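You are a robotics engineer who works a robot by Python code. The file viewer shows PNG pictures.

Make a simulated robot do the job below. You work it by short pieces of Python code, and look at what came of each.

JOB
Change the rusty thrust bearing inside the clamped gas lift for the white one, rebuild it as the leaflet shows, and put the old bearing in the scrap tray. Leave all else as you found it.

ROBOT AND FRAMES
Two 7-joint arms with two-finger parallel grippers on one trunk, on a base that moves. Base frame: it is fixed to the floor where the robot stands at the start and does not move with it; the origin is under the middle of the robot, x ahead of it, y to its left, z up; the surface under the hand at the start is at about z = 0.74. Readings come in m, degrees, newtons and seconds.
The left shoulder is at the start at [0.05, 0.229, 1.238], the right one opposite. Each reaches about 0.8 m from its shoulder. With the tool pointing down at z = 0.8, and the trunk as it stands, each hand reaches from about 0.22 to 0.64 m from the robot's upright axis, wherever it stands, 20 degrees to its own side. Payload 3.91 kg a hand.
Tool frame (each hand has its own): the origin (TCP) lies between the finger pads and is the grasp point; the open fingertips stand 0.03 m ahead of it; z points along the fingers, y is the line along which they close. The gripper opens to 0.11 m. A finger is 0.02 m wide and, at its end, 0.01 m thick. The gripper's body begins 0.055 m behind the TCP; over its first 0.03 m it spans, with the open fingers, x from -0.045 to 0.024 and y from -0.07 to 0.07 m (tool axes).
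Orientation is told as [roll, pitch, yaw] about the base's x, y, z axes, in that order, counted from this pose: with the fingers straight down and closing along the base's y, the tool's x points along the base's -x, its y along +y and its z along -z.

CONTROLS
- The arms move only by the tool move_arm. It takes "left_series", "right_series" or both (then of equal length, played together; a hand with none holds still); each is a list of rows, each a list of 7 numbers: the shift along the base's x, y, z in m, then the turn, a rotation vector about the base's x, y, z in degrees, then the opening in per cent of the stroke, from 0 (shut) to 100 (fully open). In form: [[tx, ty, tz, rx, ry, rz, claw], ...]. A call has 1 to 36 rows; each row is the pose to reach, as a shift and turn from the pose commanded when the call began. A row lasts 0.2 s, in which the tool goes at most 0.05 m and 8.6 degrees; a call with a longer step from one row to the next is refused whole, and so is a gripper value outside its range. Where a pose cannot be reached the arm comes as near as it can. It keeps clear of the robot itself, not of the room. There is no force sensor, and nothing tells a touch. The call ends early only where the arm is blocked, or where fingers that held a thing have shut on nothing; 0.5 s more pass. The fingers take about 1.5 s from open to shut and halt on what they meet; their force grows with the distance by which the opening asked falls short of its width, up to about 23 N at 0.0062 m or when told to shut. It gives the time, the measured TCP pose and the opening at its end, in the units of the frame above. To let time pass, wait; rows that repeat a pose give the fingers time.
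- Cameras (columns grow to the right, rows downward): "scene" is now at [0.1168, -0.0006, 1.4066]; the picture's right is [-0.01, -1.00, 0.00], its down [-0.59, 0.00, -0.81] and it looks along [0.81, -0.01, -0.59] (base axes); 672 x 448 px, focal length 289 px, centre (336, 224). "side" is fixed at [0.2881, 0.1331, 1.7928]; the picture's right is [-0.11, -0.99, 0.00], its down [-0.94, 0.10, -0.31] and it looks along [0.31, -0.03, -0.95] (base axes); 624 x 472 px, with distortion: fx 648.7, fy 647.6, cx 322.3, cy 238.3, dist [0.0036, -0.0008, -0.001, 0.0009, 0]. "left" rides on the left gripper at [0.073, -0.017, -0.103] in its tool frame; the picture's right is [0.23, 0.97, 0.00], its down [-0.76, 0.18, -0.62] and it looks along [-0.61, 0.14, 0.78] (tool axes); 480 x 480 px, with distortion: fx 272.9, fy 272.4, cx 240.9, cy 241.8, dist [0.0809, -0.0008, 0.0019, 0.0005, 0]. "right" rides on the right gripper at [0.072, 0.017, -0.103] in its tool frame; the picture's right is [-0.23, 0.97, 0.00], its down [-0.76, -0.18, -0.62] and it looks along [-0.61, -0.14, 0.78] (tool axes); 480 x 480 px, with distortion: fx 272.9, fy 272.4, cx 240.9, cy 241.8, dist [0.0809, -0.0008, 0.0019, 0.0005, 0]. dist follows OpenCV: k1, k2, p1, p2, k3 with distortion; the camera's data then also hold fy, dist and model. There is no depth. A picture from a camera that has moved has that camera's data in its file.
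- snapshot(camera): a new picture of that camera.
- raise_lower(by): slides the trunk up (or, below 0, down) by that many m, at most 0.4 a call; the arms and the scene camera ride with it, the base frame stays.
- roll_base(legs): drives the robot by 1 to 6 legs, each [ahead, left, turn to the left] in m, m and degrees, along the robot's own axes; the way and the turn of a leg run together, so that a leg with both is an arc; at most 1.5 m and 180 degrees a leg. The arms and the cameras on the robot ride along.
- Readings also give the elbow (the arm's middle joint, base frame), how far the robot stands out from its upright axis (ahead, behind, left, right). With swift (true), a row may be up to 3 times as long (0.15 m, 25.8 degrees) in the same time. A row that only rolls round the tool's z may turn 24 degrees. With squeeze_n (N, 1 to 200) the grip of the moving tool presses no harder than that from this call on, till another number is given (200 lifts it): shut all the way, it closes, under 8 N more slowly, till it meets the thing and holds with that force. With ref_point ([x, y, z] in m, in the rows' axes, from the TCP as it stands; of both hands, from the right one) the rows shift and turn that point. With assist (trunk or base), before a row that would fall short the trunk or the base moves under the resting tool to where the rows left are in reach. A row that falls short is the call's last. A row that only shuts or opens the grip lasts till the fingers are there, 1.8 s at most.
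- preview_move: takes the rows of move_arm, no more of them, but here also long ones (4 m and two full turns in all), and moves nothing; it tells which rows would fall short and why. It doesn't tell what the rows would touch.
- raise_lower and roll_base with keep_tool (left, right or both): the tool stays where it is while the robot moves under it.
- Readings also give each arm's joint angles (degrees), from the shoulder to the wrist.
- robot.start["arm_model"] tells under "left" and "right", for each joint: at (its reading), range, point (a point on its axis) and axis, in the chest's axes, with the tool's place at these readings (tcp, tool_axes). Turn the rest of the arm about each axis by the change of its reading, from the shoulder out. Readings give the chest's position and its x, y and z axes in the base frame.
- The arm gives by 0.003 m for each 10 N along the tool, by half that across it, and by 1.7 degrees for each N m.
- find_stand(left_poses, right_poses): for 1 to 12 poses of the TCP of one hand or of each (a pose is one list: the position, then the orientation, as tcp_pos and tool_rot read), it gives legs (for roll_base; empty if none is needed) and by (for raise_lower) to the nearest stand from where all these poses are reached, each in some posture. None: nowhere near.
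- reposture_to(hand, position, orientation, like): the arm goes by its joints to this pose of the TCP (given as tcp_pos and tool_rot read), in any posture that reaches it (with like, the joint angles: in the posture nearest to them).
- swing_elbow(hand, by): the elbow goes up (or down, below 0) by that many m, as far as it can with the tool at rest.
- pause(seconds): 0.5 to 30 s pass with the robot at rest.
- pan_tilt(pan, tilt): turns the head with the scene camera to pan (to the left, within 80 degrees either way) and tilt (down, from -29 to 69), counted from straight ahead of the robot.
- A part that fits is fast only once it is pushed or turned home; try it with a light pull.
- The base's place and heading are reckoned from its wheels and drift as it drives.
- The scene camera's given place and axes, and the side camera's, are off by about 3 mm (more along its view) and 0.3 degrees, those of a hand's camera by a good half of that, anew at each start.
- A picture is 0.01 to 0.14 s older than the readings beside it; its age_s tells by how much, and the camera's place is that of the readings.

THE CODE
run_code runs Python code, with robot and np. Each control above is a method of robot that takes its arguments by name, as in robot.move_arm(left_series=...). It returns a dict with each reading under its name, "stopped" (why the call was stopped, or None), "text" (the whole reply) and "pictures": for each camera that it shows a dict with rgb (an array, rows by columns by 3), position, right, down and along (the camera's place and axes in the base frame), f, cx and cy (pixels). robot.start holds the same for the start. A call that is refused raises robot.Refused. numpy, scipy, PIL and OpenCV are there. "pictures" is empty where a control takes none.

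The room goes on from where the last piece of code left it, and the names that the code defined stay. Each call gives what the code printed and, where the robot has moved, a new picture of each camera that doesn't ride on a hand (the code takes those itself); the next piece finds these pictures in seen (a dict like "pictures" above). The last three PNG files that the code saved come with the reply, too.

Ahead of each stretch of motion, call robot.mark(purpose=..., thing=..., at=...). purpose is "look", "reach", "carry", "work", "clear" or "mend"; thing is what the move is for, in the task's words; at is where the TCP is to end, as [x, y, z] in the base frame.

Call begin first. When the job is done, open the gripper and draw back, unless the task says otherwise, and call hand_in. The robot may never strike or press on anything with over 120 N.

Request:
begin()

```text
The code runs in /workdir/runs/start0.
time_s: 0.0
left_tcp_pos: [0.3889, 0.1503, 1.2105]
left_tool_rot: [0.1, 0.0, 0.0]
left_opening: 0.1098
left_joint angles: [109.9, 41.5, -83.2, 109.9, -68.8, 103.2, -108.3]
left_elbow: [0.2796, 0.4188, 1.3249]
right_tcp_pos: [0.4023, -0.1072, 1.1934]
right_tool_rot: [-0.1, 0.0, 0.0]
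right_opening: 0.11
right_joint angles: [107.3, 33.8, -83.6, 105.7, -71.5, 101.2, -105.5]
right_elbow: [0.3066, -0.3857, 1.3202]
trunk travel left (down, up): [-0.458, 0.045]
robot x, y, heading: [0.0032, 0.0011, 0.2]
stands out: [0.447, 0.295, 0.481, 0.445]
chest position: [-0.0008, -0.0004, 1.2379]
chest axes: [[1.0, 0.0, 0.0], [0.0, 1.0, 0.0], [0.0, 0.0, 1.0]]
head pan, tilt: [-0.4, 36.0]
at 0 s; pictures: scene, side
```

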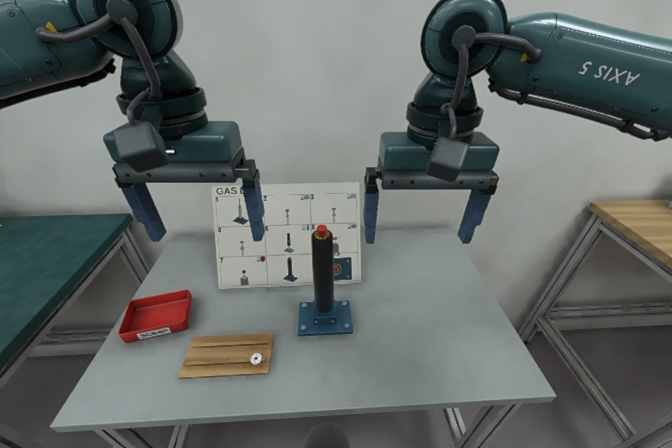

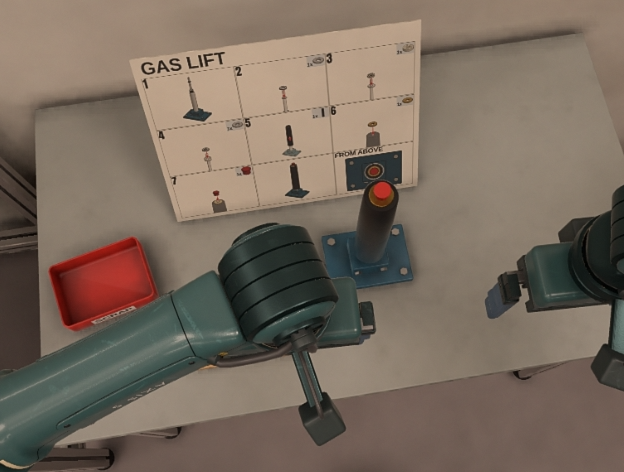

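```python
from PIL import Image
import cv2, json
def up(p, box, s, name):
    im = Image.fromarray(p['rgb'] if isinstance(p,dict) else p).crop(box)
    im = im.resize((int(im.width*s), int(im.height*s)), Image.LANCZOS); im.save(name)
print(robot.start.keys())
P={}
for c in ['scene','side','left','right']:
    r=robot.snapshot(camera=c); P[c]=r['pictures'][c]
    print(c,{k:v for k,v in P[c].items() if k!='rgb'})
up(P['side'],(120,10,440,300),4,'a.png')
up(P['left'],(0,0,480,480),2,'b.png')
up(P['right'],(0,0,480,480),2,'c.png')
print(robot.start['arm_model'])
```

```text
dict_keys(['stopped', 'text', 'time_s', 'left_tcp_pos', 'left_tool_rot', 'left_opening', 'left_joint angles', 'left_elbow', 'right_tcp_pos', 'right_tool_rot', 'right_opening', 'right_joint angles', 'right_elbow', 'trunk travel left (down, up)', 'robot x, y, heading', 'stands out', 'chest position', 'chest axes', 'head pan, tilt', 'pictures', 'arm_model'])
scene {'position': array([ 1.1680e-01, -6.0000e-04,  1.4066e+00]), 'right': array([-0.0076, -1.    ,  0.    ]), 'down': array([-0.5884,  0.0045, -0.8086]), 'along': array([ 0.8086, -0.0061, -0.5884]), 'f': 288.6, 'cx': 336.0, 'cy': 224.0, 'age_s': 0.046}
side {'position': array([0.2881, 0.1331, 1.7928]), 'right': array([-0.1076, -0.9942,  0.    ]), 'down': array([-0.9436,  0.1021, -0.3148]), 'along': array([ 0.313 , -0.0339, -0.9491]), 'f': 648.7, 'cx': 322.3, 'cy': 238.3, 'fy': 647.6, 'dist': array([ 0.0036, -0.0008, -0.001 ,  0.0009,  0.    ]), 'model': 'radial', 'age_s': 0.047}
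left {'position': array([0.3152, 0.1328, 1.3133]), 'right': array([-2.284e-01,  9.736e-01,  9.000e-04]), 'down': array([0.7607, 0.1778, 0.6243]), 'along': array([ 0.6076,  0.1433, -0.7812]), 'f': 272.9, 'cx': 240.9, 'cy': 241.8, 'fy': 272.4, 'dist': array([ 0.0809, -0.0008,  0.0019,  0.0005,  0.    ]), 'model': 'radial', 'age_s': 0.033}
right {'position': array([ 0.3302, -0.0917,  1.2979]), 'right': array([0.2276, 0.9737, 0.0015]), 'down': array([ 0.7607, -0.1788,  0.624 ]), 'along': array([ 0.6079, -0.1408, -0.7815]), 'f': 272.9, 'cx': 240.9, 'cy': 241.8, 'fy': 272.4, 'dist': array([ 0.0809, -0.0008,  0.0019,  0.0005,  0.    ]), 'model': 'radial', 'age_s': 0.039}
{'left': {'at': [109.88, 41.54, -83.17, 109.85, -68.75, 103.23, -108.25], 'range': [[-66.0, 170.0], [-23.0, 147.0], [-147.0, 147.0], [2.0, 144.0], [-164.0, 164.0], [-115.0, 115.0], [-172.0, 172.0]], 'point': [[0.05, 0.1646, 0.0], [0.05, 0.229, 0.0], [0.1155, 0.2907, 0.0237], [0.2798, 0.4197, 0.0856], [0.3263, 0.3384, 0.1147], [0.3886, 0.1499, 0.1615], [0.3886, 0.1499, 0.1065]], 'axis': [[0.0, -1.0, 0.0], [-0.34, 0.0, 0.9404], [-0.7039, -0.6632, -0.2545], [0.4117, -0.089, -0.907], [-0.3054, 0.9242, -0.2293], [0.9495, 0.3139, 0.0007], [-0.0008, 0.0003, 1.0]], 'slides': [False, False, False, False, False, False, False], 'tcp': [0.3887, 0.1498, -0.0285], 'tool_axes': [[-1.0, -0.0008, -0.0008], [-0.0008, 1.0, -0.0003], [0.0008, -0.0003, -1.0]]}, 'right': {'at': [107.26, 33.81, -83.61, 105.7, -71.55, 101.16, -105.48], 'range': [[-66.0, 170.0], [-23.0, 147.0], [-147.0, 147.0], [2.0, 144.0], [-164.0, 164.0], [-115.0, 115.0], [-172.0, 172.0]], 'point': [[0.05, -0.1646, 0.0], [0.05, -0.229, 0.0], [0.1238, -0.2807, 0.0229], [0.3059, -0.385, 0.0818], [0.349, -0.3005, 0.1066], [0.4024, -0.1076, 0.1461], [0.4024, -0.1076, 0.0911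]], 'axis': [[0.0, -1.0, 0.0], [0.2967, 0.0, -0.955], [0.7935, -0.5564, 0.2465], [-0.354, -0.0924, 0.9307], [0.2618, 0.9455, 0.1935], [-0.9637, 0.2669, 0.0001], [-0.0001, 0.0, -1.0]], 'slides': [False, False, False, False, False, False, False], 'tcp': [0.4024, -0.1076, -0.0439], 'tool_axes': [[-1.0, 0.0, 0.0001], [0.0, 1.0, 0.0], [-0.0001, 0.0, -1.0]]}}
at 0 s; pictures: a.png, b.png, c.png
```

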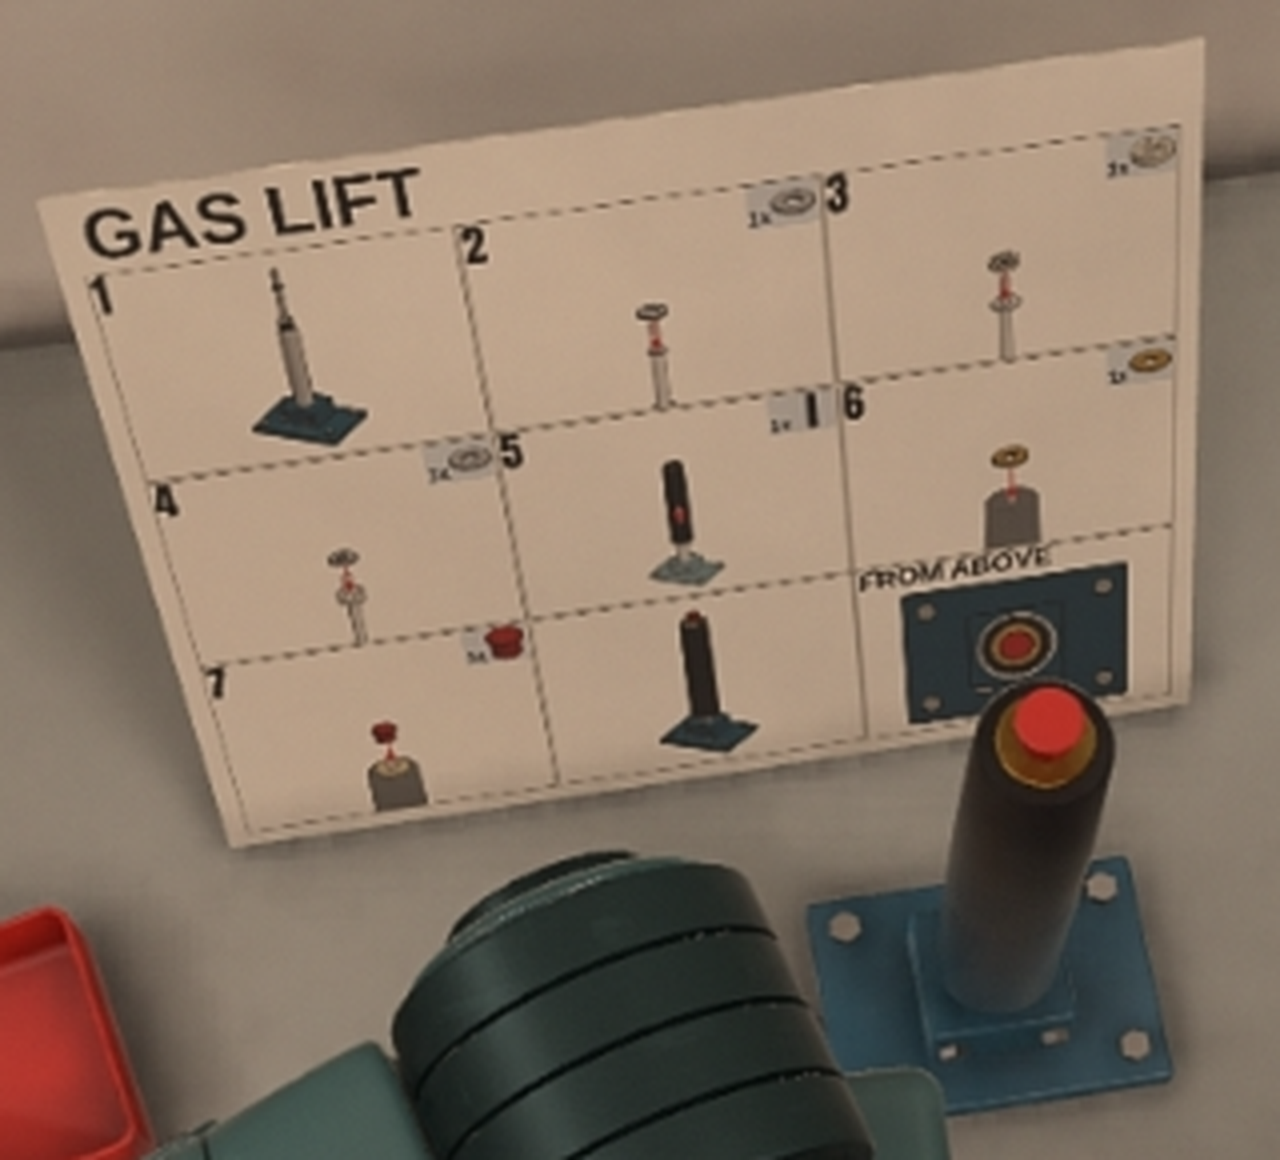

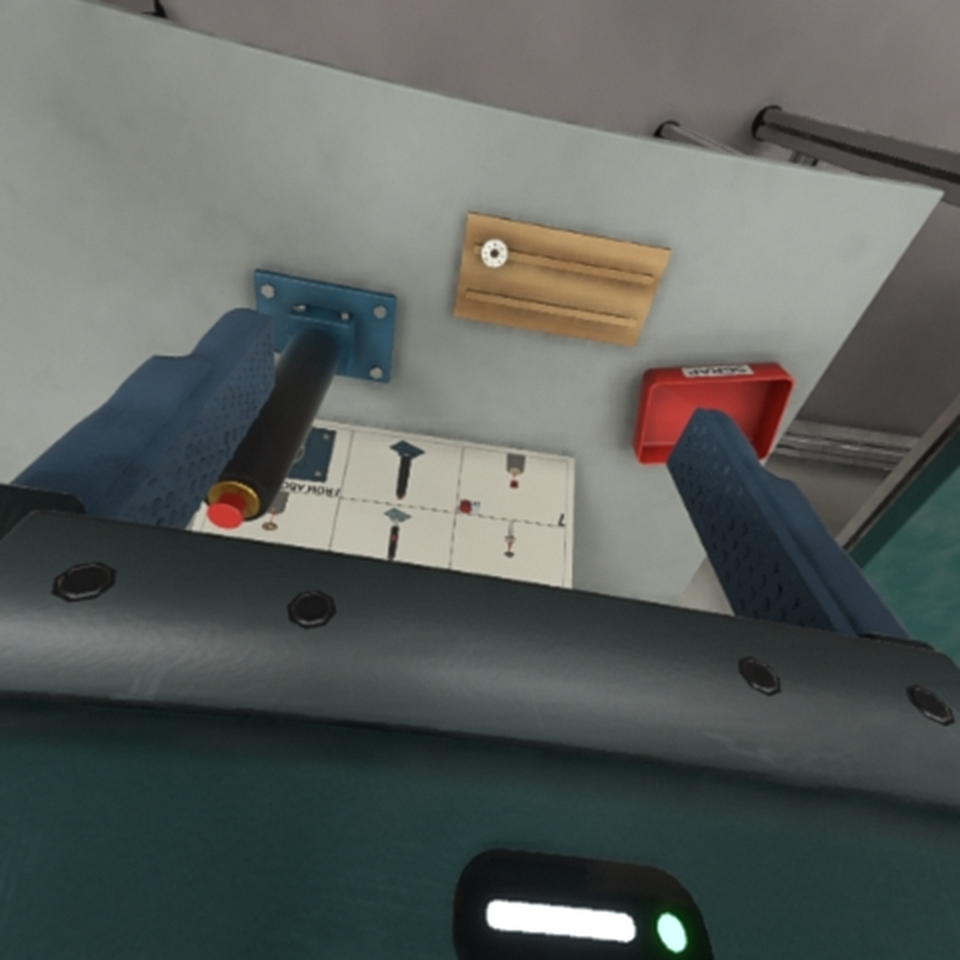

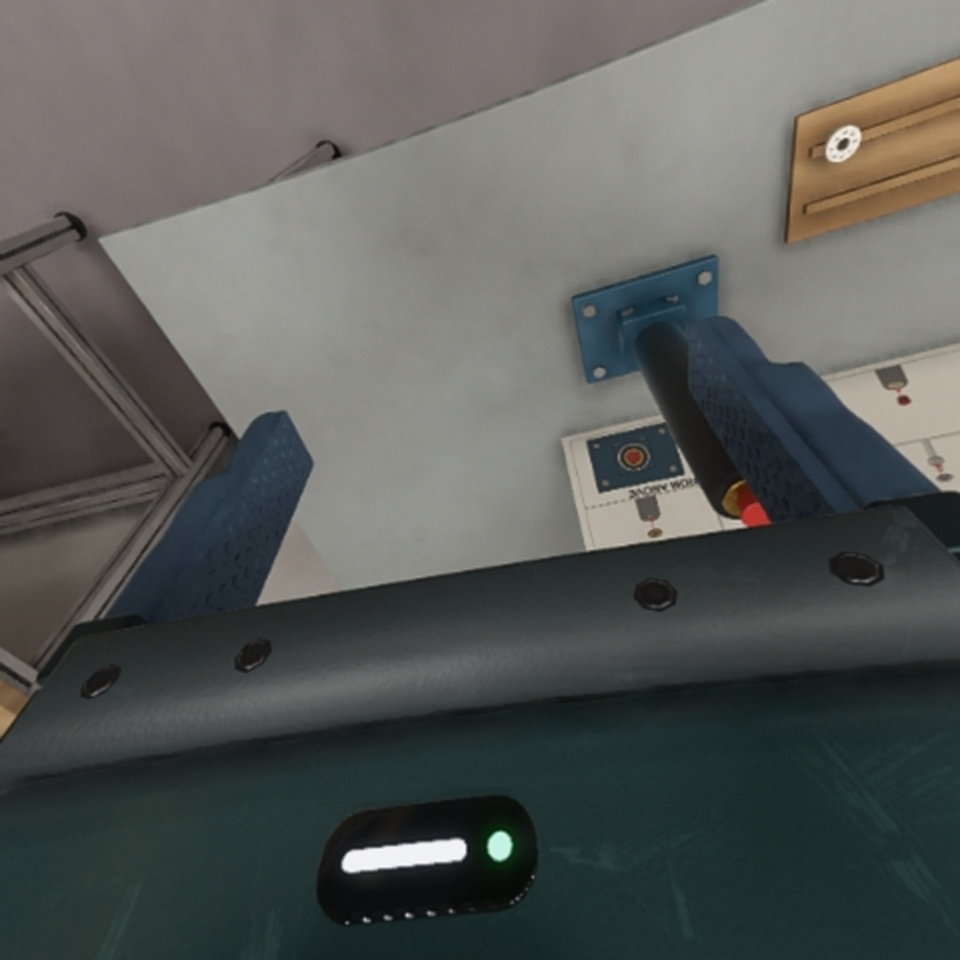

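```python
from scipy.spatial.transform import Rotation as Rot
def K(p): return np.array([[p['f'],0,p['cx']],[0,p.get('fy',p['f']),p['cy']],[0,0,1.]])
def D(p): return np.array(p.get('dist',np.zeros(5)),float)
def Rc(p):
    M=np.array([p['right'],p['down'],p['along']],float); u,s,vt=np.linalg.svd(M); return u@vt
def proj(p,X):
    X=np.atleast_2d(np.array(X,float)); Xc=(X-p['position'])@Rc(p).T
    uv,_=cv2.projectPoints(Xc,np.zeros(3),np.zeros(3),K(p),D(p)); return uv[:,0]
def ray(p,uv):
    n=cv2.undistortPoints(np.array([[uv]],float),K(p),D(p))[0,0]
    d=Rc(p).T@np.array([n[0],n[1],1]); return np.array(p['position']),d/np.linalg.norm(d)
def onz(p,uv,z):
    o,d=ray(p,uv); return o+d*(z-o[2])/d[2]
def tri(obs):
    A=np.zeros((3,3));b=np.zeros(3)
    for p,uv in obs:
        o,d=ray(p,uv);M=np.eye(3)-np.outer(d,d);A+=M;b+=M@o
    X=np.linalg.solve(A,b)
    return X,[np.round(proj(p,X)[0]-uv,1) for p,uv in obs]
def zoom(p,c,h,name=None,s=None,marks=None,grid=True):
    rgb=p['rgb'] if isinstance(p,dict) else p
    x0,y0=int(c[0]-h),int(c[1]-h); s=s or max(1,int(900/(2*h)))
    im=Image.fromarray(rgb).crop((x0,y0,x0+2*h,y0+2*h)).resize((2*h*s,2*h*s),Image.BICUBIC)
    a=np.array(im).copy()
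    if grid:
        st=10 if h<=60 else 20
        for x in range((x0//st+1)*st,x0+2*h,st):
            X=int((x-x0+.5)*s); cv2.line(a,(X,0),(X,10),(255,255,0),1); cv2.putText(a,str(x),(X-12,22),0,.4,(255,255,0),1)
        for y in range((y0//st+1)*st,y0+2*h,st):
            Y=int((y-y0+.5)*s); cv2.line(a,(0,Y),(10,Y),(255,255,0),1); cv2.putText(a,str(y),(12,Y+4),0,.4,(255,255,0),1)
    if marks is not None:
        for m in marks:
            cv2.circle(a,(int((m[0]-x0+.5)*s),int((m[1]-y0+.5)*s)),1,(0,255,0),-1)
    if name: Image.fromarray(a).save(name)
    return a
zoom(P['scene'],(290,280),110,'a.png')
# rectify leaflet
src=np.float32([[129.5,59.5],[421,19.5],[417,185.5],[177.5,222]])
dst=np.float32([[0,0],[1500,0],[1500,1060],[0,1060]])
Image.fromarray(cv2.warpPerspective(P['side']['rgb'],cv2.getPerspectiveTransform(src,dst),(1500,1060),flags=cv2.INTER_CUBIC)).save('b.png')
zoom(P['left'],(280,140),60,'c.png')
```

```text
at 0 s; pictures: a.png, b.png, c.png
```

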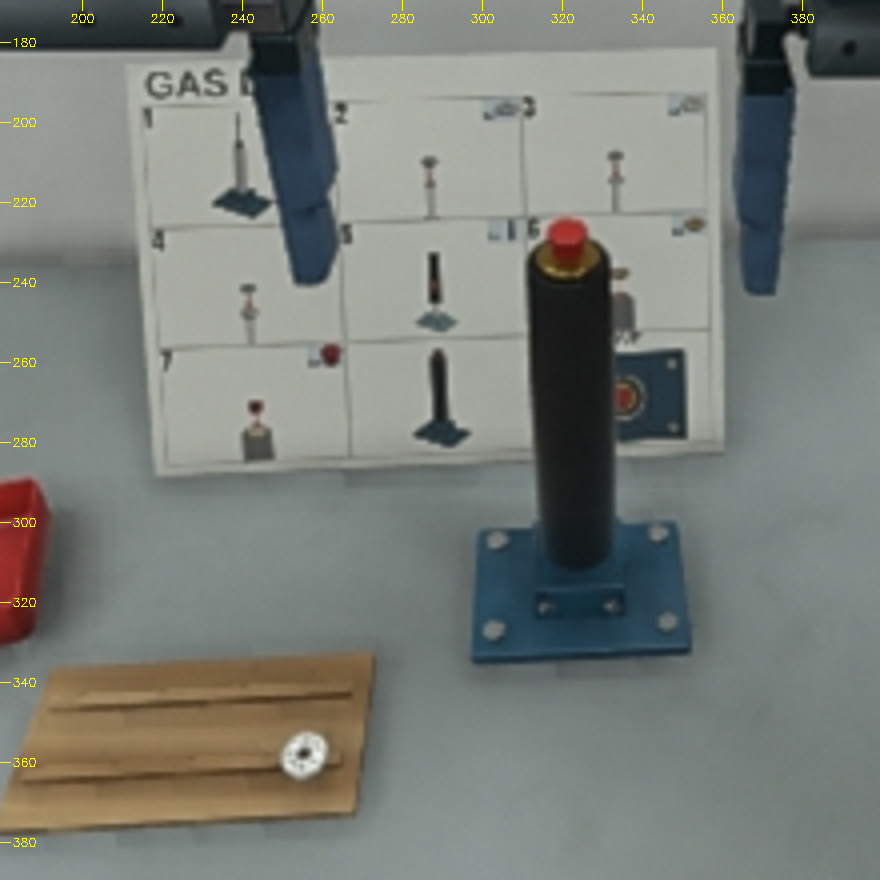

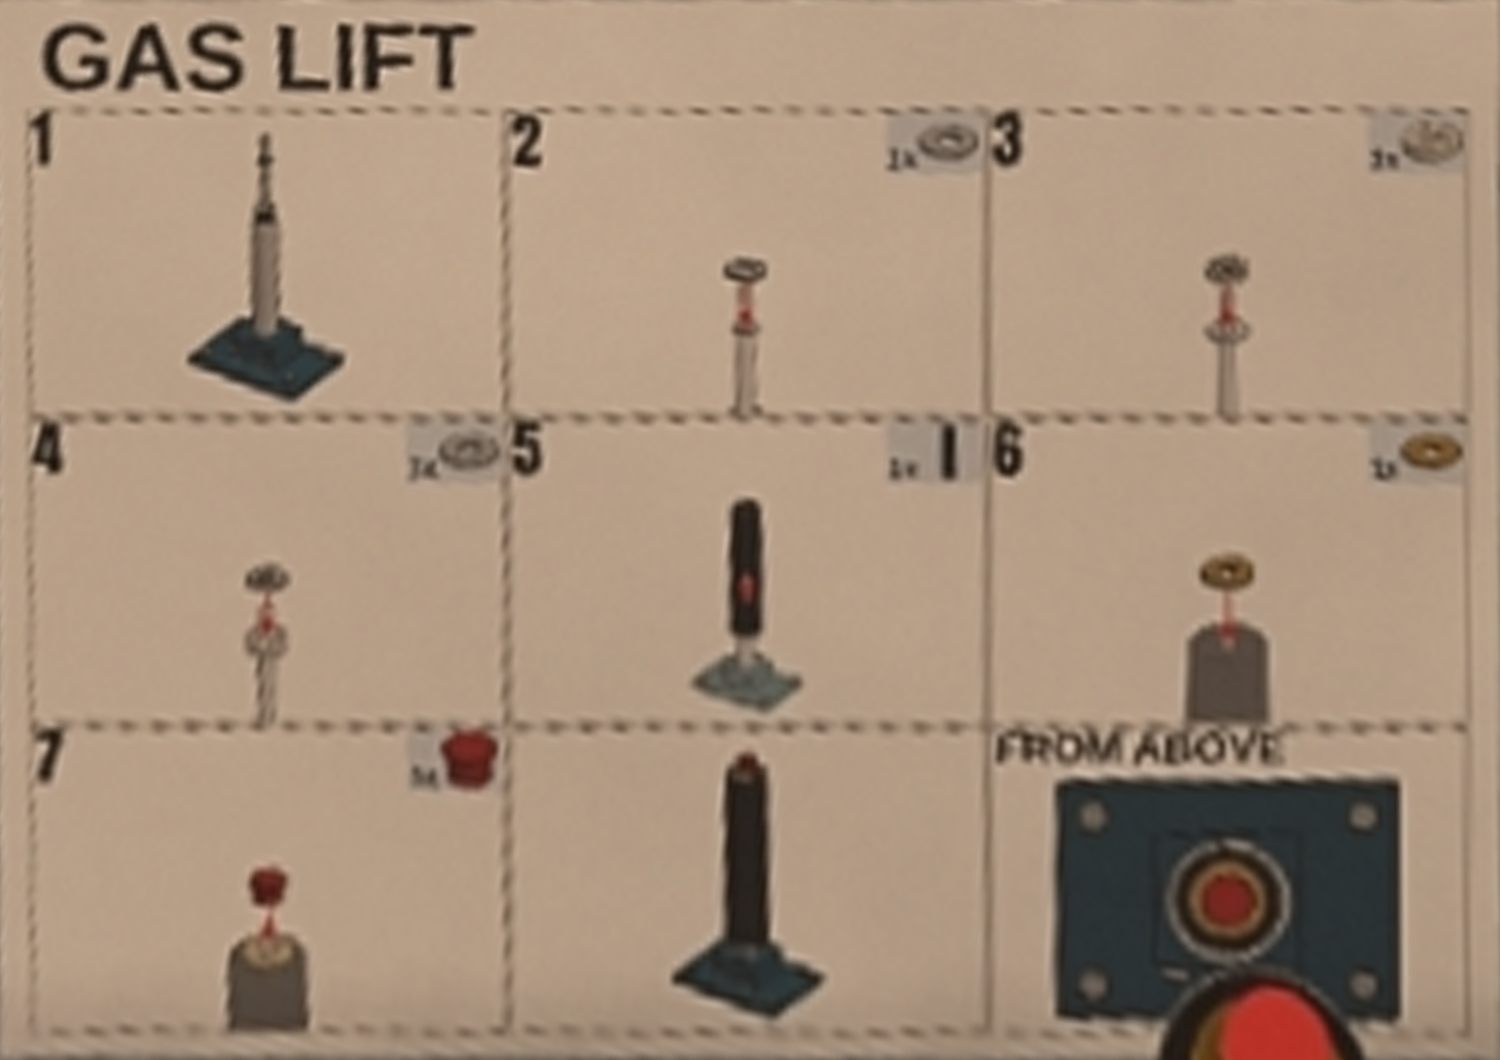

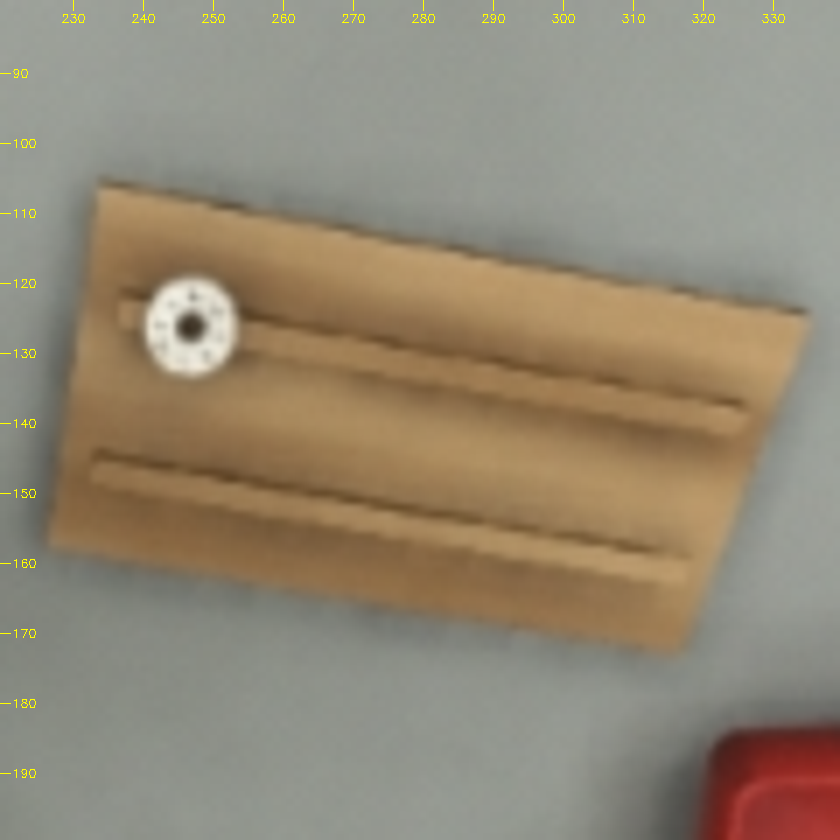

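```python
zoom(P['side'],(370,230),60,'a.png')
zoom(P['left'],(150,200),75,'b.png')
zoom(P['right'],(370,160),110,'c.png')
```

```text
at 0 s; pictures: a.png, b.png, c.png
```

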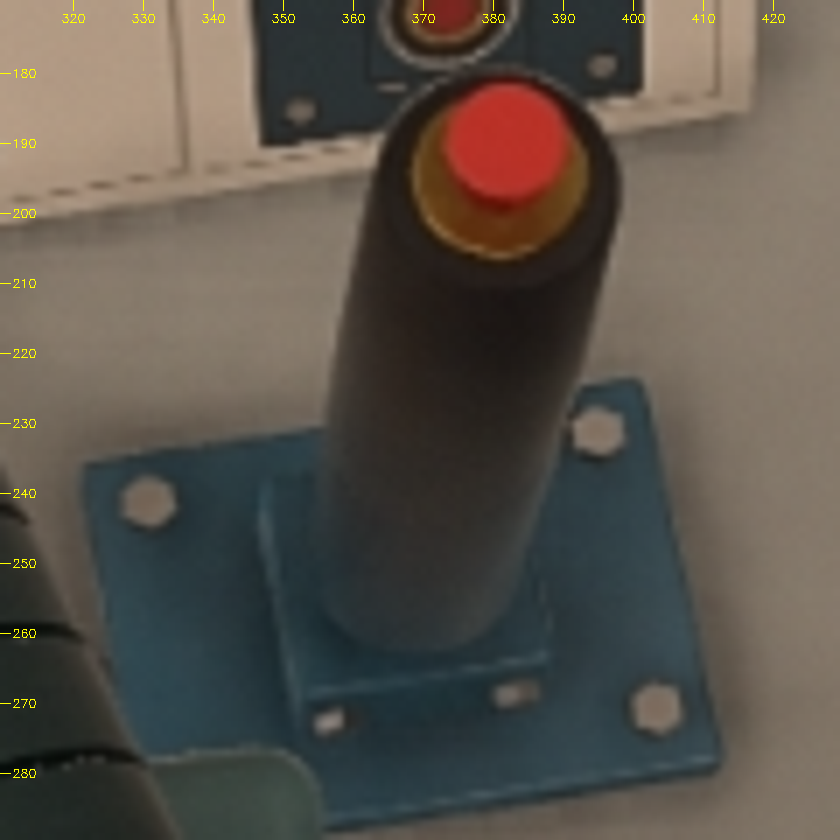

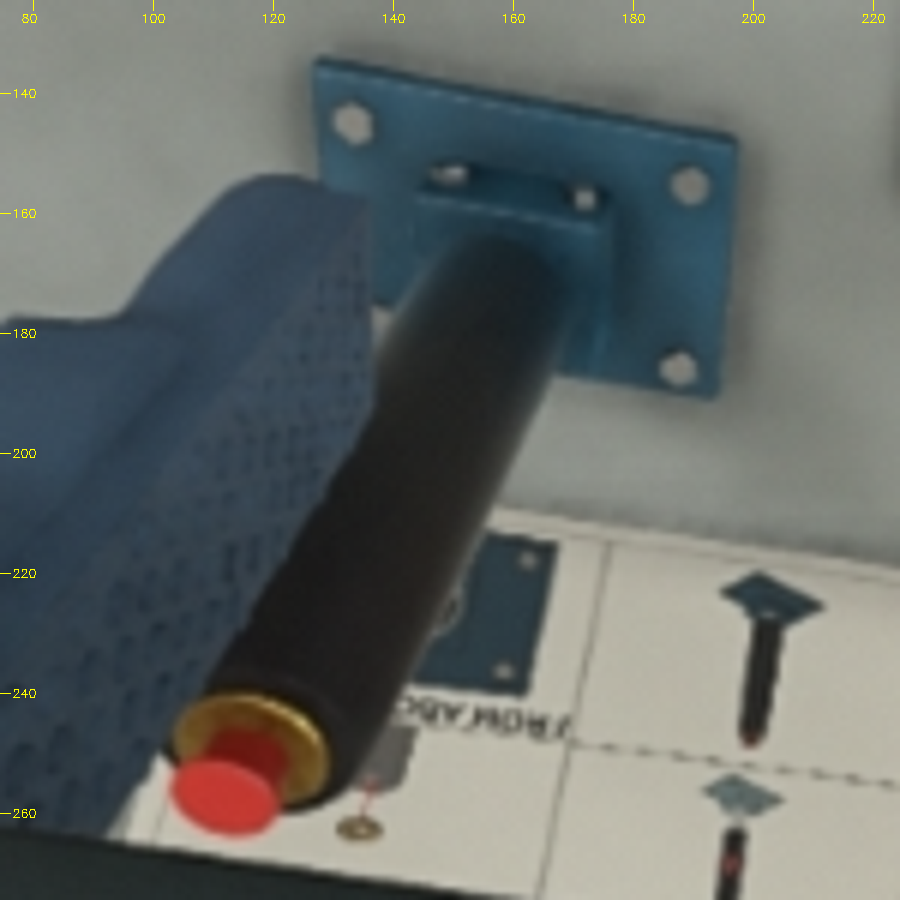

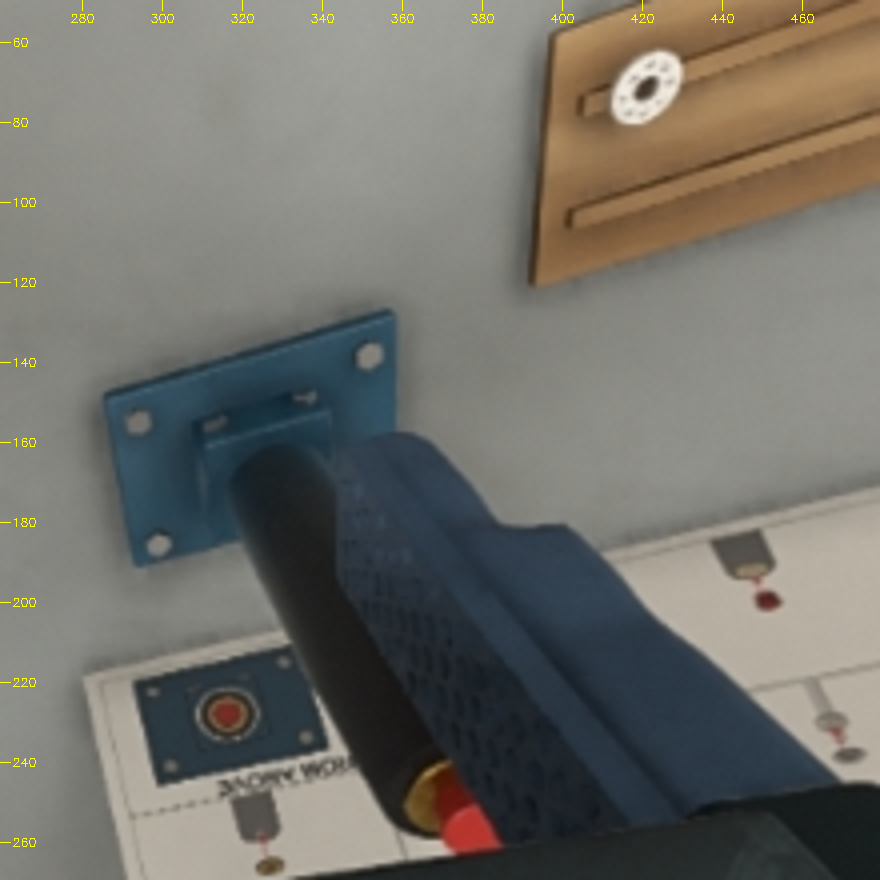

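```python
def zp(c,h,X,Y,s=None):
    s=s or max(1,int(900/(2*h))); return np.array([int(c[0]-h)+X/s-.5,int(c[1]-h)+Y/s-.5])
sc=lambda X,Y:(P['scene'],zp((290,280),110,X,Y))
sd=lambda X,Y:(P['side'],zp((370,230),60,X,Y))
lf=lambda X,Y:(P['left'],zp((150,200),75,X,Y))
lf2=lambda X,Y:(P['left'],zp((280,140),60,X,Y))
rt=lambda X,Y:(P['right'],zp((370,160),110,X,Y))
F={'cap':[sc(567,230),sd(506,141),lf(224,798)],
'brass':[sc(568,258),sd(500,175),lf(251,747)],
'boltNR':[sc(668,621),sd(657,708),lf(352,123),rt(138,422)],
'boltNL':[sc(493,630),lf(690,186),rt(369,356)],
'boltFL':[sc(497,539),sd(148,501),lf(679,368)],
'boltFR':[sc(658,532),sd(597,431),rt(159,544)],
'bear':[sc(304,753),lf2(191,327),rt(646,88)],
'bdFR':[sc(375,654),lf2(48,546),rt(535,286)],
'bdNR':[sc(355,811),lf2(99,184),rt(556,36)],
'bdFL':[sc(53,668),lf2(683,657)],
'r1R':[sc(340,756),lf2(119,312),rt(583,106)],
'r2R':[sc(351,686),lf2(92,468),rt(572,219)],
'r1L':[sc(24,772),lf2(745,421)],
'r2L':[sc(52,701),lf2(688,573)],
}
np.set_printoptions(precision=4,suppress=True)
for k,v in F.items(): print(k,*tri(v))
for uv in [(131,300),(190,291),(188,326),(120,336)]: print('tray',onz(P['scene'],uv,.77))
for uv in [(52,428),(555,397),(455,229),(168,236)]: print('table',onz(P['scene'],uv,.74))
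for uv in [(177.5,222),(417,185.5)]: print('leaf',onz(P['side'],uv,.74))
print(tri([sc(127,65),(P['side'],(129.5,59.5))]),tri([sc(716,48),(P['side'],(421,19.5))]))
```

```text
cap [0.5861 0.0266 1.0527] [array([-0.4,  2. ]), array([0.4, 0.7]), array([-1.2,  3.7])]
brass [0.5867 0.0262 1.0349] [array([-0.2,  1.7]), array([0.3, 0.9]), array([-0.8,  3.3])]
boltNR [ 0.557  -0.0317  0.7624] [array([0.4, 2. ]), array([0.9, 0.3]), array([-0.8,  2. ]), array([1.9, 0.3])]
boltNL [0.5514 0.0779 0.7619] [array([0.9, 2.1]), array([-1. ,  1.8]), array([ 2.4, -0. ])]
boltFL [0.6159 0.0833 0.7731] [array([-0.4,  1.2]), array([0.3, 1.2]), array([-0.7,  2.3])]
boltFR [ 0.6271 -0.0278  0.7646] [array([0.5, 1.4]), array([ 1.2, -0.3]), array([1.9, 1.2])]
bear [0.4689 0.1785 0.7657] [array([1.1, 2.5]), array([-1.2,  2.4]), array([ 3.8, -0.9])]
bdFR [0.5423 0.1528 0.7508] [array([0.8, 2.1]), array([-1. ,  1.7]), array([ 2.6, -0.1])]
bdNR [0.4438 0.1472 0.7513] [array([0.9, 2.1]), array([-1.2,  2.5]), array([ 3.1, -1.3])]
bdFL [0.5151 0.3376 0.7883] [array([-0.8,  0.2]), array([-0.8,  0.2])]
r1R [0.471  0.159  0.7588] [array([1.2, 2.4]), array([-1.1,  2.1]), array([ 3.5, -0.6])]
r2R [0.5134 0.1604 0.7611] [array([1.1, 2.4]), array([-1.1,  2.1]), array([ 3.3, -0.4])]
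r1L [0.4466 0.3229 0.7984] [array([-0.6,  0.2]), array([-0.7,  0.1])]
r2L [0.4885 0.3253 0.7971] [array([-0.9,  0.3]), array([-0.9,  0.2])]
tray [0.6404 0.5598 0.77  ]
tray [0.6711 0.4102 0.77  ]
tray [0.557  0.3695 0.77  ]
tray [0.5302 0.5244 0.77  ]
table [0.3468 0.5632 0.74  ]
table [ 0.3964 -0.4741  0.74  ]
table [ 0.9968 -0.4636  0.74  ]
table [0.9619 0.6169 0.74  ]
leaf [0.6916 0.3406 0.74  ]
leaf [ 0.7147 -0.0804  0.74  ]
(array([0.8306, 0.3416, 1.0203]), [array([-0.3,  0.1]), array([ 0.4, -0.3])]) (array([ 0.8517, -0.069 ,  1.0207]), [array([-0.4,  0.1]), array([ 0.9, -0.3])])
at 0 s; pictures: none, as the robot has not moved
```

```python
from scipy.spatial.transform import Slerp
R0=np.diag([-1.,1,-1])
def Rrpy(r): return Rot.from_euler('xyz',r,degrees=True).as_matrix()@R0
def rpy(R): return Rot.from_matrix(R@R0.T).as_euler('xyz',degrees=True)
def Rside(az,up=True):
    a=np.radians(az); z=np.array([np.cos(a),np.sin(a),0]); x=np.array([0,0,1. if up else -1.]); return np.c_[x,np.cross(z,x),z]
CMD={'left':[np.array([0.3887,0.1498,1.2100]),R0.copy(),100.],'right':[np.array([0.4024,-0.1076,1.1942]),R0.copy(),100.]}
def torows(h,poses):
    p0,Ra,_=CMD[h]
    return [[*map(float,p-p0),*map(float,Rot.from_matrix(R@Ra.T).as_rotvec(degrees=True)),float(g)] for p,R,g in poses]
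def seg(a,b,n):
    s=Slerp([0,1],Rot.from_matrix([a[1],b[1]]))
    return [(a[0]+(np.array(b[0])-a[0])*t,s(t).as_matrix(),a[2]+(b[2]-a[2])*t) for t in np.arange(1,n+1)/n]
def prev(h,wps,n=4):
    poses=[];a=CMD[h]
    for w in wps:
        w=(np.array(w[0],float),w[1],w[2]); poses+=seg(a,w,n);a=w
    r=robot.preview_move(**{h+'_series':torows(h,poses)}); return r
for yaw in (0,-45,-90,90):
    R=Rrpy([0,0,yaw])
    r=prev('left',[((.587,.026,1.12),R,40),((.587,.026,1.04),R,40)]); print(yaw,r['text'])
    r=prev('left',[((.587,.026,1.12),R,40),((.5,.2,1.1),R,40),((.515,.25,.785),R,40)]); print(yaw,r['text'])
for az in (45,70,90):
  for u in (True,False):
    R=Rside(az,u); c=np.array([.587,.026,.98])
    r=prev('right',[(c-.1*R[:,2],R,80),(c,R,80),(c+[0,0,.29],R,80)],n=6); print(az,u,r['text'])
print(r.keys())
```

```text
0 every row is in reach
0 every row is in reach
-45 left hand would fall short: row 4, 5, 6, 7, 8 (row 4: joint 7 at its end (1 is at the shoulder); short by 0.022 m and 4.0 degrees; another posture of the arm reaches the last pose; with assist the robot looks for a place from which the rows are in reach)
-45 left hand would fall short: row 4, 5, 6, 7, 8, 9, 10, 11, 12 (row 4: joint 7 at its end (1 is at the shoulder); short by 0.022 m and 4.0 degrees; another posture of the arm reaches the last pose; with assist the robot looks for a place from which the rows are in reach)
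-90 left hand would fall short: row 3, 4, 5, 6, 7, 8 (row 3: joint 7 at its end (1 is at the shoulder); short by 0.04 m and 15.0 degrees; another posture of the arm reaches the last pose; with assist the robot looks for a place from which the rows are in reach)
-90 left hand would fall short: row 3, 4, 5, 6, 7, 8, 9, 10, 11, 12 (row 3: joint 7 at its end (1 is at the shoulder); short by 0.04 m and 15.0 degrees; another posture of the arm reaches the last pose; with assist the robot looks for a place from which the rows are in reach)
90 every row is in reach
90 every row is in reach
45 True every row is in reach
45 False every row is in reach
70 True every row is in reach
70 False every row is in reach
90 True every row is in reach
90 False right hand would fall short: row 4, 5, 6, 7, 8, 9, 10, 11, 12, 13, 14, 15, 16, 17, 18 (row 4: joint 7 at its end (1 is at the shoulder); short by 0.033 m and 14.0 degrees; another posture of the arm reaches the last pose; with assist the robot looks for a place from which the rows are in reach)
dict_keys(['stopped', 'text', 'right hand would fall short', 'pictures'])
at 0 s; pictures: scene, side
```

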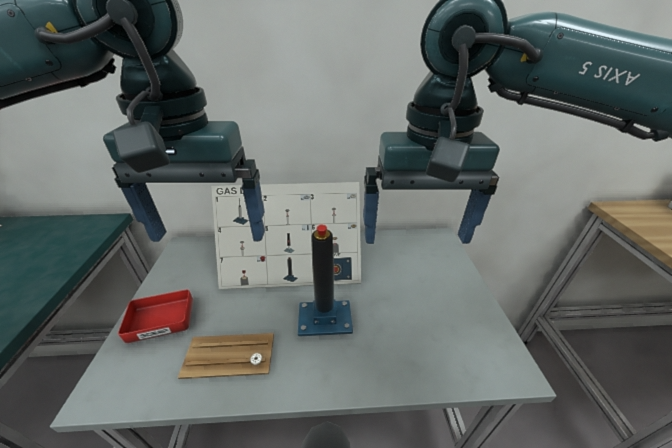

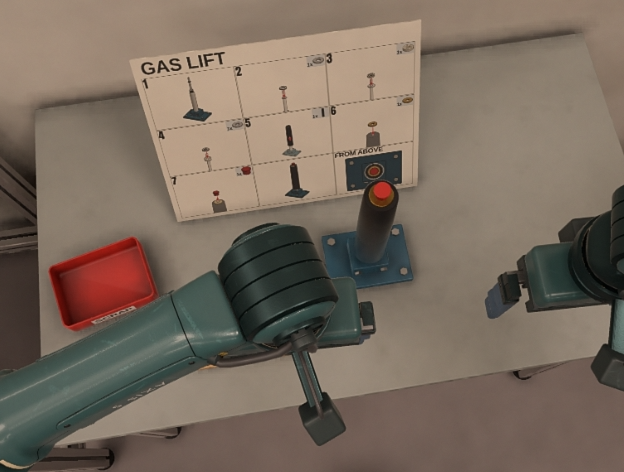

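```python
def dense(a,wps,rad=0.04):
    W=[(np.array(a[0],float),a[1],a[2])]+[(np.array(w[0],float),w[1],w[2]) for w in wps]
    n=len(W)-1; Pp=np.array([w[0] for w in W]); S=Slerp(np.arange(n+1),Rot.from_matrix([w[1] for w in W]))
    u=np.linspace(0,n,200*n+1); lin=lambda t:np.stack([np.interp(t,np.arange(n+1),Pp[:,k]) for k in range(3)],-1)
    X=lin(u); L=np.linalg.norm(np.diff(Pp,axis=0),axis=1)+1e-9
    rads=np.broadcast_to(rad,(max(n-1,1),))
    for i in range(1,n):
        d0=min(rads[i-1]/L[i-1],.5); d1=min(rads[i-1]/L[i],.5)
        m=(u>i-d0)&(u<i+d1); t=((u[m]-(i-d0))/(d0+d1))[:,None]
        X[m]=(1-t)**2*lin(i-d0)+2*t*(1-t)*Pp[i]+t**2*lin(i+d1)
    return u,X,S,np.interp(u,np.arange(n+1),[w[2] for w in W])
def plan(h,wps,v=0.04,acc=0.010,rad=0.04,n=None):
    u,X,S,G=dense(CMD[h],wps,rad); Rs=S(u)
    ds=np.maximum(np.linalg.norm(np.diff(X,axis=0),axis=1),np.degrees((Rs[1:]*Rs[:-1].inv()).magnitude())/8.0*v)+1e-9
    s=np.r_[0,np.cumsum(ds)]; sm=(s[1:]+s[:-1])/2
    vel=np.minimum(v,np.sqrt(2*acc*np.minimum(sm,s[-1]-sm))); t=np.r_[0,np.cumsum(ds/vel)]
    n=n or max(1,int(np.ceil(t[-1]))); uu=np.interp(np.arange(1,n+1)/n*t[-1],t,u); uu[-1]=u[-1]
    return [(np.array([np.interp(q,u,X[:,k]) for k in range(3)]),S(q).as_matrix(),float(np.interp(q,u,G))) for q in uu]
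LOG=[]
def report(r):
    print('t',r['time_s'],'stopped',r['stopped'],'chest',r['chest position'],'base',r['robot x, y, heading'])
    for h in ('left','right'):
        Rm=Rrpy(r[h+'_tool_rot'])
        print(h,r[h+'_tcp_pos'],'err mm',np.round((np.array(r[h+'_tcp_pos'])-CMD[h][0])*1e3,1),'rot err',np.round(Rot.from_matrix(Rm@CMD[h][1].T).as_rotvec(degrees=True),2),'open',r[h+'_opening'],r[h+'_joint angles'])
def run(PS,**kw):
    r=robot.move_arm(**{h+'_series':torows(h,p) for h,p in PS.items()},**kw)
    for h,p in PS.items(): CMD[h]=[np.array(p[-1][0]),p[-1][1],p[-1][2]]
    LOG.append(r); report(r)
    if r['stopped'] or 'short' in r['text']: print(r['text'])
    return r
def plans(left=None,right=None,**kw):
    W={h:w for h,w in (('left',left),('right',right)) if w}
    n=max(len(plan(h,w,**kw)) for h,w in W.items())
    kw['n']=n
    return {h:plan(h,w,**kw) for h,w in W.items()}
def pv(PS): return robot.preview_move(**{h+'_series':torows(h,p) for h,p in PS.items()})['text']
SN={'start':P}
def snap(tag,cams=('left','right','scene','side')):
    SN[tag]={}
    for c in cams:
        r=robot.snapshot(camera=c); SN[tag][c]=r['pictures'][c]
    SN[tag]['cmd']={h:[CMD[h][0].copy(),CMD[h][1].copy(),CMD[h][2]] for h in CMD}; SN[tag]['r']=LOG[-1]
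    return SN[tag]
P['cmd']={h:[CMD[h][0].copy(),CMD[h][1].copy(),CMD[h][2]] for h in CMD}; P['r']=robot.start
RL=Rrpy([0,0,90]); RR=Rside(45)
AX=np.array([.587,.026])
pl=np.r_[AX,1.125]; pr=np.r_[AX,.985]-.08*RR[:,2]
PS=plans(left=[(pl,RL,42)],right=[(pr,RR,70)])
print(len(PS['left']),pv(PS))
def pts(h,p,R): return p+np.array([[0,.05,.03],[0,-.05,.03],[0,.07,-.06],[0,-.07,-.06],[.073,-.017 if h=='left' else .017,-.103],[0,0,-.19]])@R.T
print([round(np.min(np.linalg.norm(pts('left',*a[:2])[:,None]-pts('right',*b[:2])[None],axis=2)),3) for a,b in zip(PS['left'],PS['right'])])
if pv(PS)=='every row is in reach':
    robot.mark(purpose='reach',thing='red cap and tube of the gas lift',at=pl.tolist())
    run(PS); s=snap('pre')
    up(s['left'],(0,0,480,480),2,'a.png'); up(s['right'],(0,0,480,480),2,'b.png')
```

```text
23 every row is in reach
[np.float64(0.119), np.float64(0.118), np.float64(0.117), np.float64(0.117), np.float64(0.118), np.float64(0.118), np.float64(0.11), np.float64(0.104), np.float64(0.099), np.float64(0.095), np.float64(0.093), np.float64(0.092), np.float64(0.093), np.float64(0.095), np.float64(0.098), np.float64(0.102), np.float64(0.108), np.float64(0.114), np.float64(0.114), np.float64(0.112), np.float64(0.112), np.float64(0.112), np.float64(0.112)]
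t 5.1 stopped None chest [-0.0008, -0.0004, 1.238] base [0.0032, 0.0011, 0.2]
left [0.5865, 0.0279, 1.1228] err mm [-0.5  1.9 -2.2] rot err [0.  0.  0.3] open 0.0481 [100.7, 1.6, -96.5, 45.0, -78.0, 93.2, -46.7]
right [0.5302, -0.0319, 0.9854] err mm [-0.2 -1.3  0.4] rot err [ 0.28  0.11 -0.2 ] open 0.0789 [27.0, 31.8, -53.1, 97.2, -58.7, -2.9, -80.9]
at 5 s; pictures: scene, side, a.png, b.png
```

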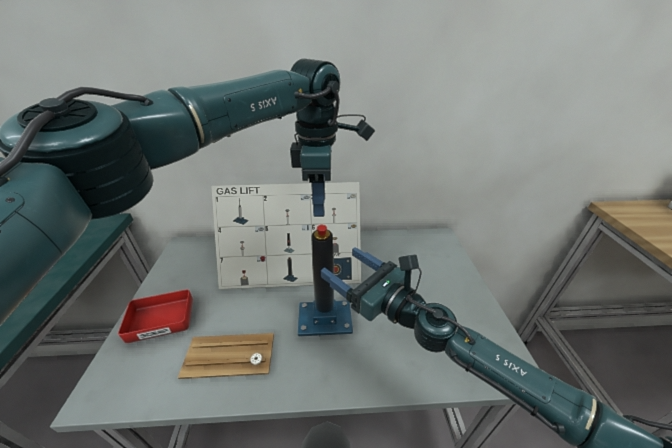

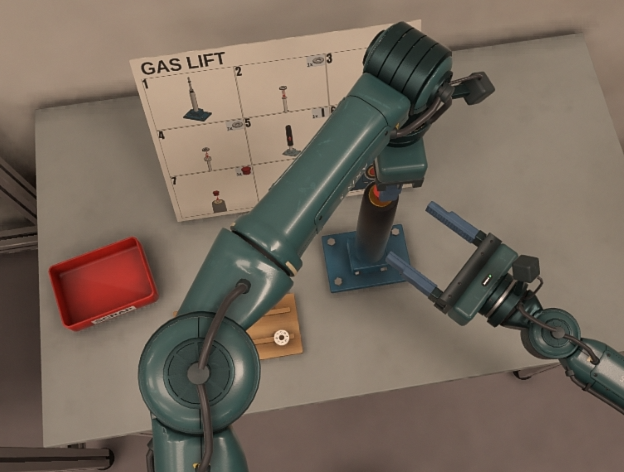

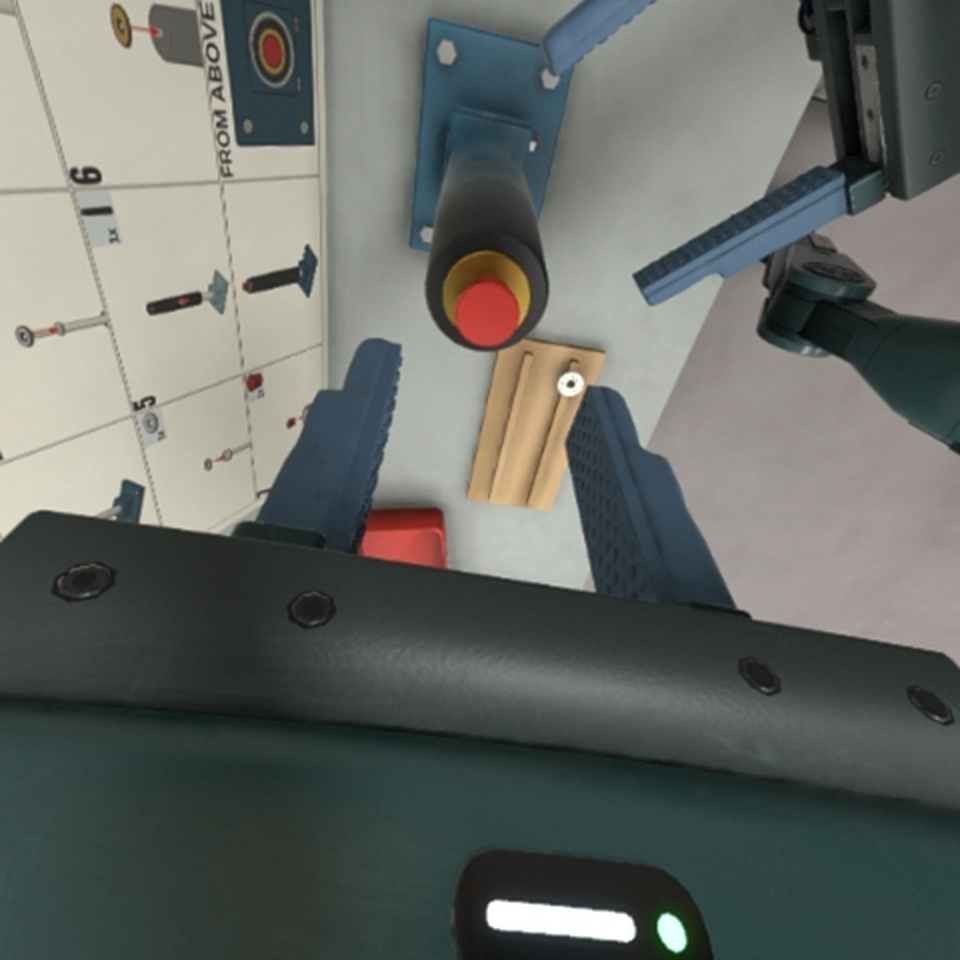

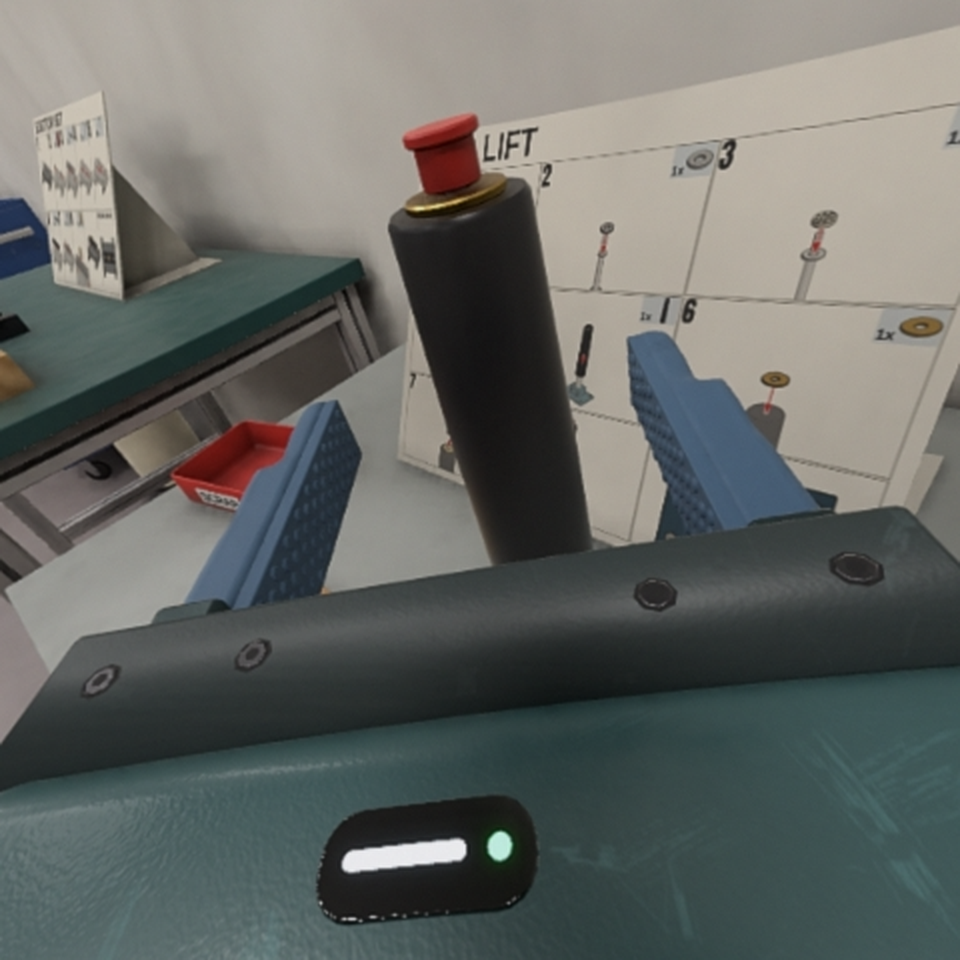

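```python
AM=robot.start['arm_model']
def fk(h,q,chest=(0,0,1.238)):
    m=AM[h]; R=np.eye(3); t=np.zeros(3)
    for a0,a,p,ax in zip(m['at'],q,m['point'],m['axis']):
        ax=np.array(ax)/np.linalg.norm(ax); Rj=Rot.from_rotvec(ax*np.radians(a-a0)).as_matrix(); p=np.array(p)
        t=t+R@(p-Rj@p); R=R@Rj
    return R@np.array(m['tcp'])+t+chest, R@np.array(m['tool_axes']).T
for tag in ('start','pre'):
    s=SN[tag]; r=s['r']
    for h in ('left','right'):
        Rm=Rrpy(r[h+'_tool_rot']); pm=np.array(r[h+'_tcp_pos']); pf,Rf=fk(h,r[h+'_joint angles'])
        print(tag,h,'cam in tool(read)',Rm.T@(s[h]['position']-pm),'(fk)',Rf.T@(s[h]['position']-pf),'fk',pf,'read',pm, 'along',Rm.T@s[h]['along'],Rf.T@s[h]['along'])
r=robot.snapshot(camera='left'); print(r['text'])
s=SN['pre']
zoom(s['left'],(243,160),75,'a.png'); zoom(s['right'],(230,95),50,'b.png'); zoom(s['side'],(340,265),110,'c.png')
```

```text
start left cam in tool(read) [ 0.0737 -0.0173 -0.1028] (fk) [ 0.0732 -0.0168 -0.1041] fk [0.3886 0.1496 1.2094] read [0.3889 0.1503 1.2105] along [-0.6076  0.1419  0.7814] [-0.606   0.1437  0.7824]
start right cam in tool(read) [ 0.0721  0.0153 -0.1045] (fk) [ 0.072   0.0159 -0.1035] fk [ 0.4022 -0.1076  1.1944] read [ 0.4023 -0.1072  1.1934] along [-0.6079 -0.1394  0.7817] [-0.608  -0.141   0.7814]
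pre left cam in tool(read) [ 0.0725 -0.0184 -0.1053] (fk) [ 0.0719 -0.0178 -0.1036] fk [0.5872 0.0273 1.1244] read [0.5865 0.0279 1.1228] along [-0.6076  0.1402  0.7817] [-0.6082  0.1411  0.7811]
pre right cam in tool(read) [ 0.0719  0.0182 -0.1017] (fk) [ 0.0733  0.0187 -0.102 ] fk [ 0.5298 -0.0313  0.9838] read [ 0.5302 -0.0319  0.9854] along [-0.6085 -0.1421  0.7808] [-0.6072 -0.1413  0.7819]
taken
at 5 s; pictures: a.png, b.png, c.png
```

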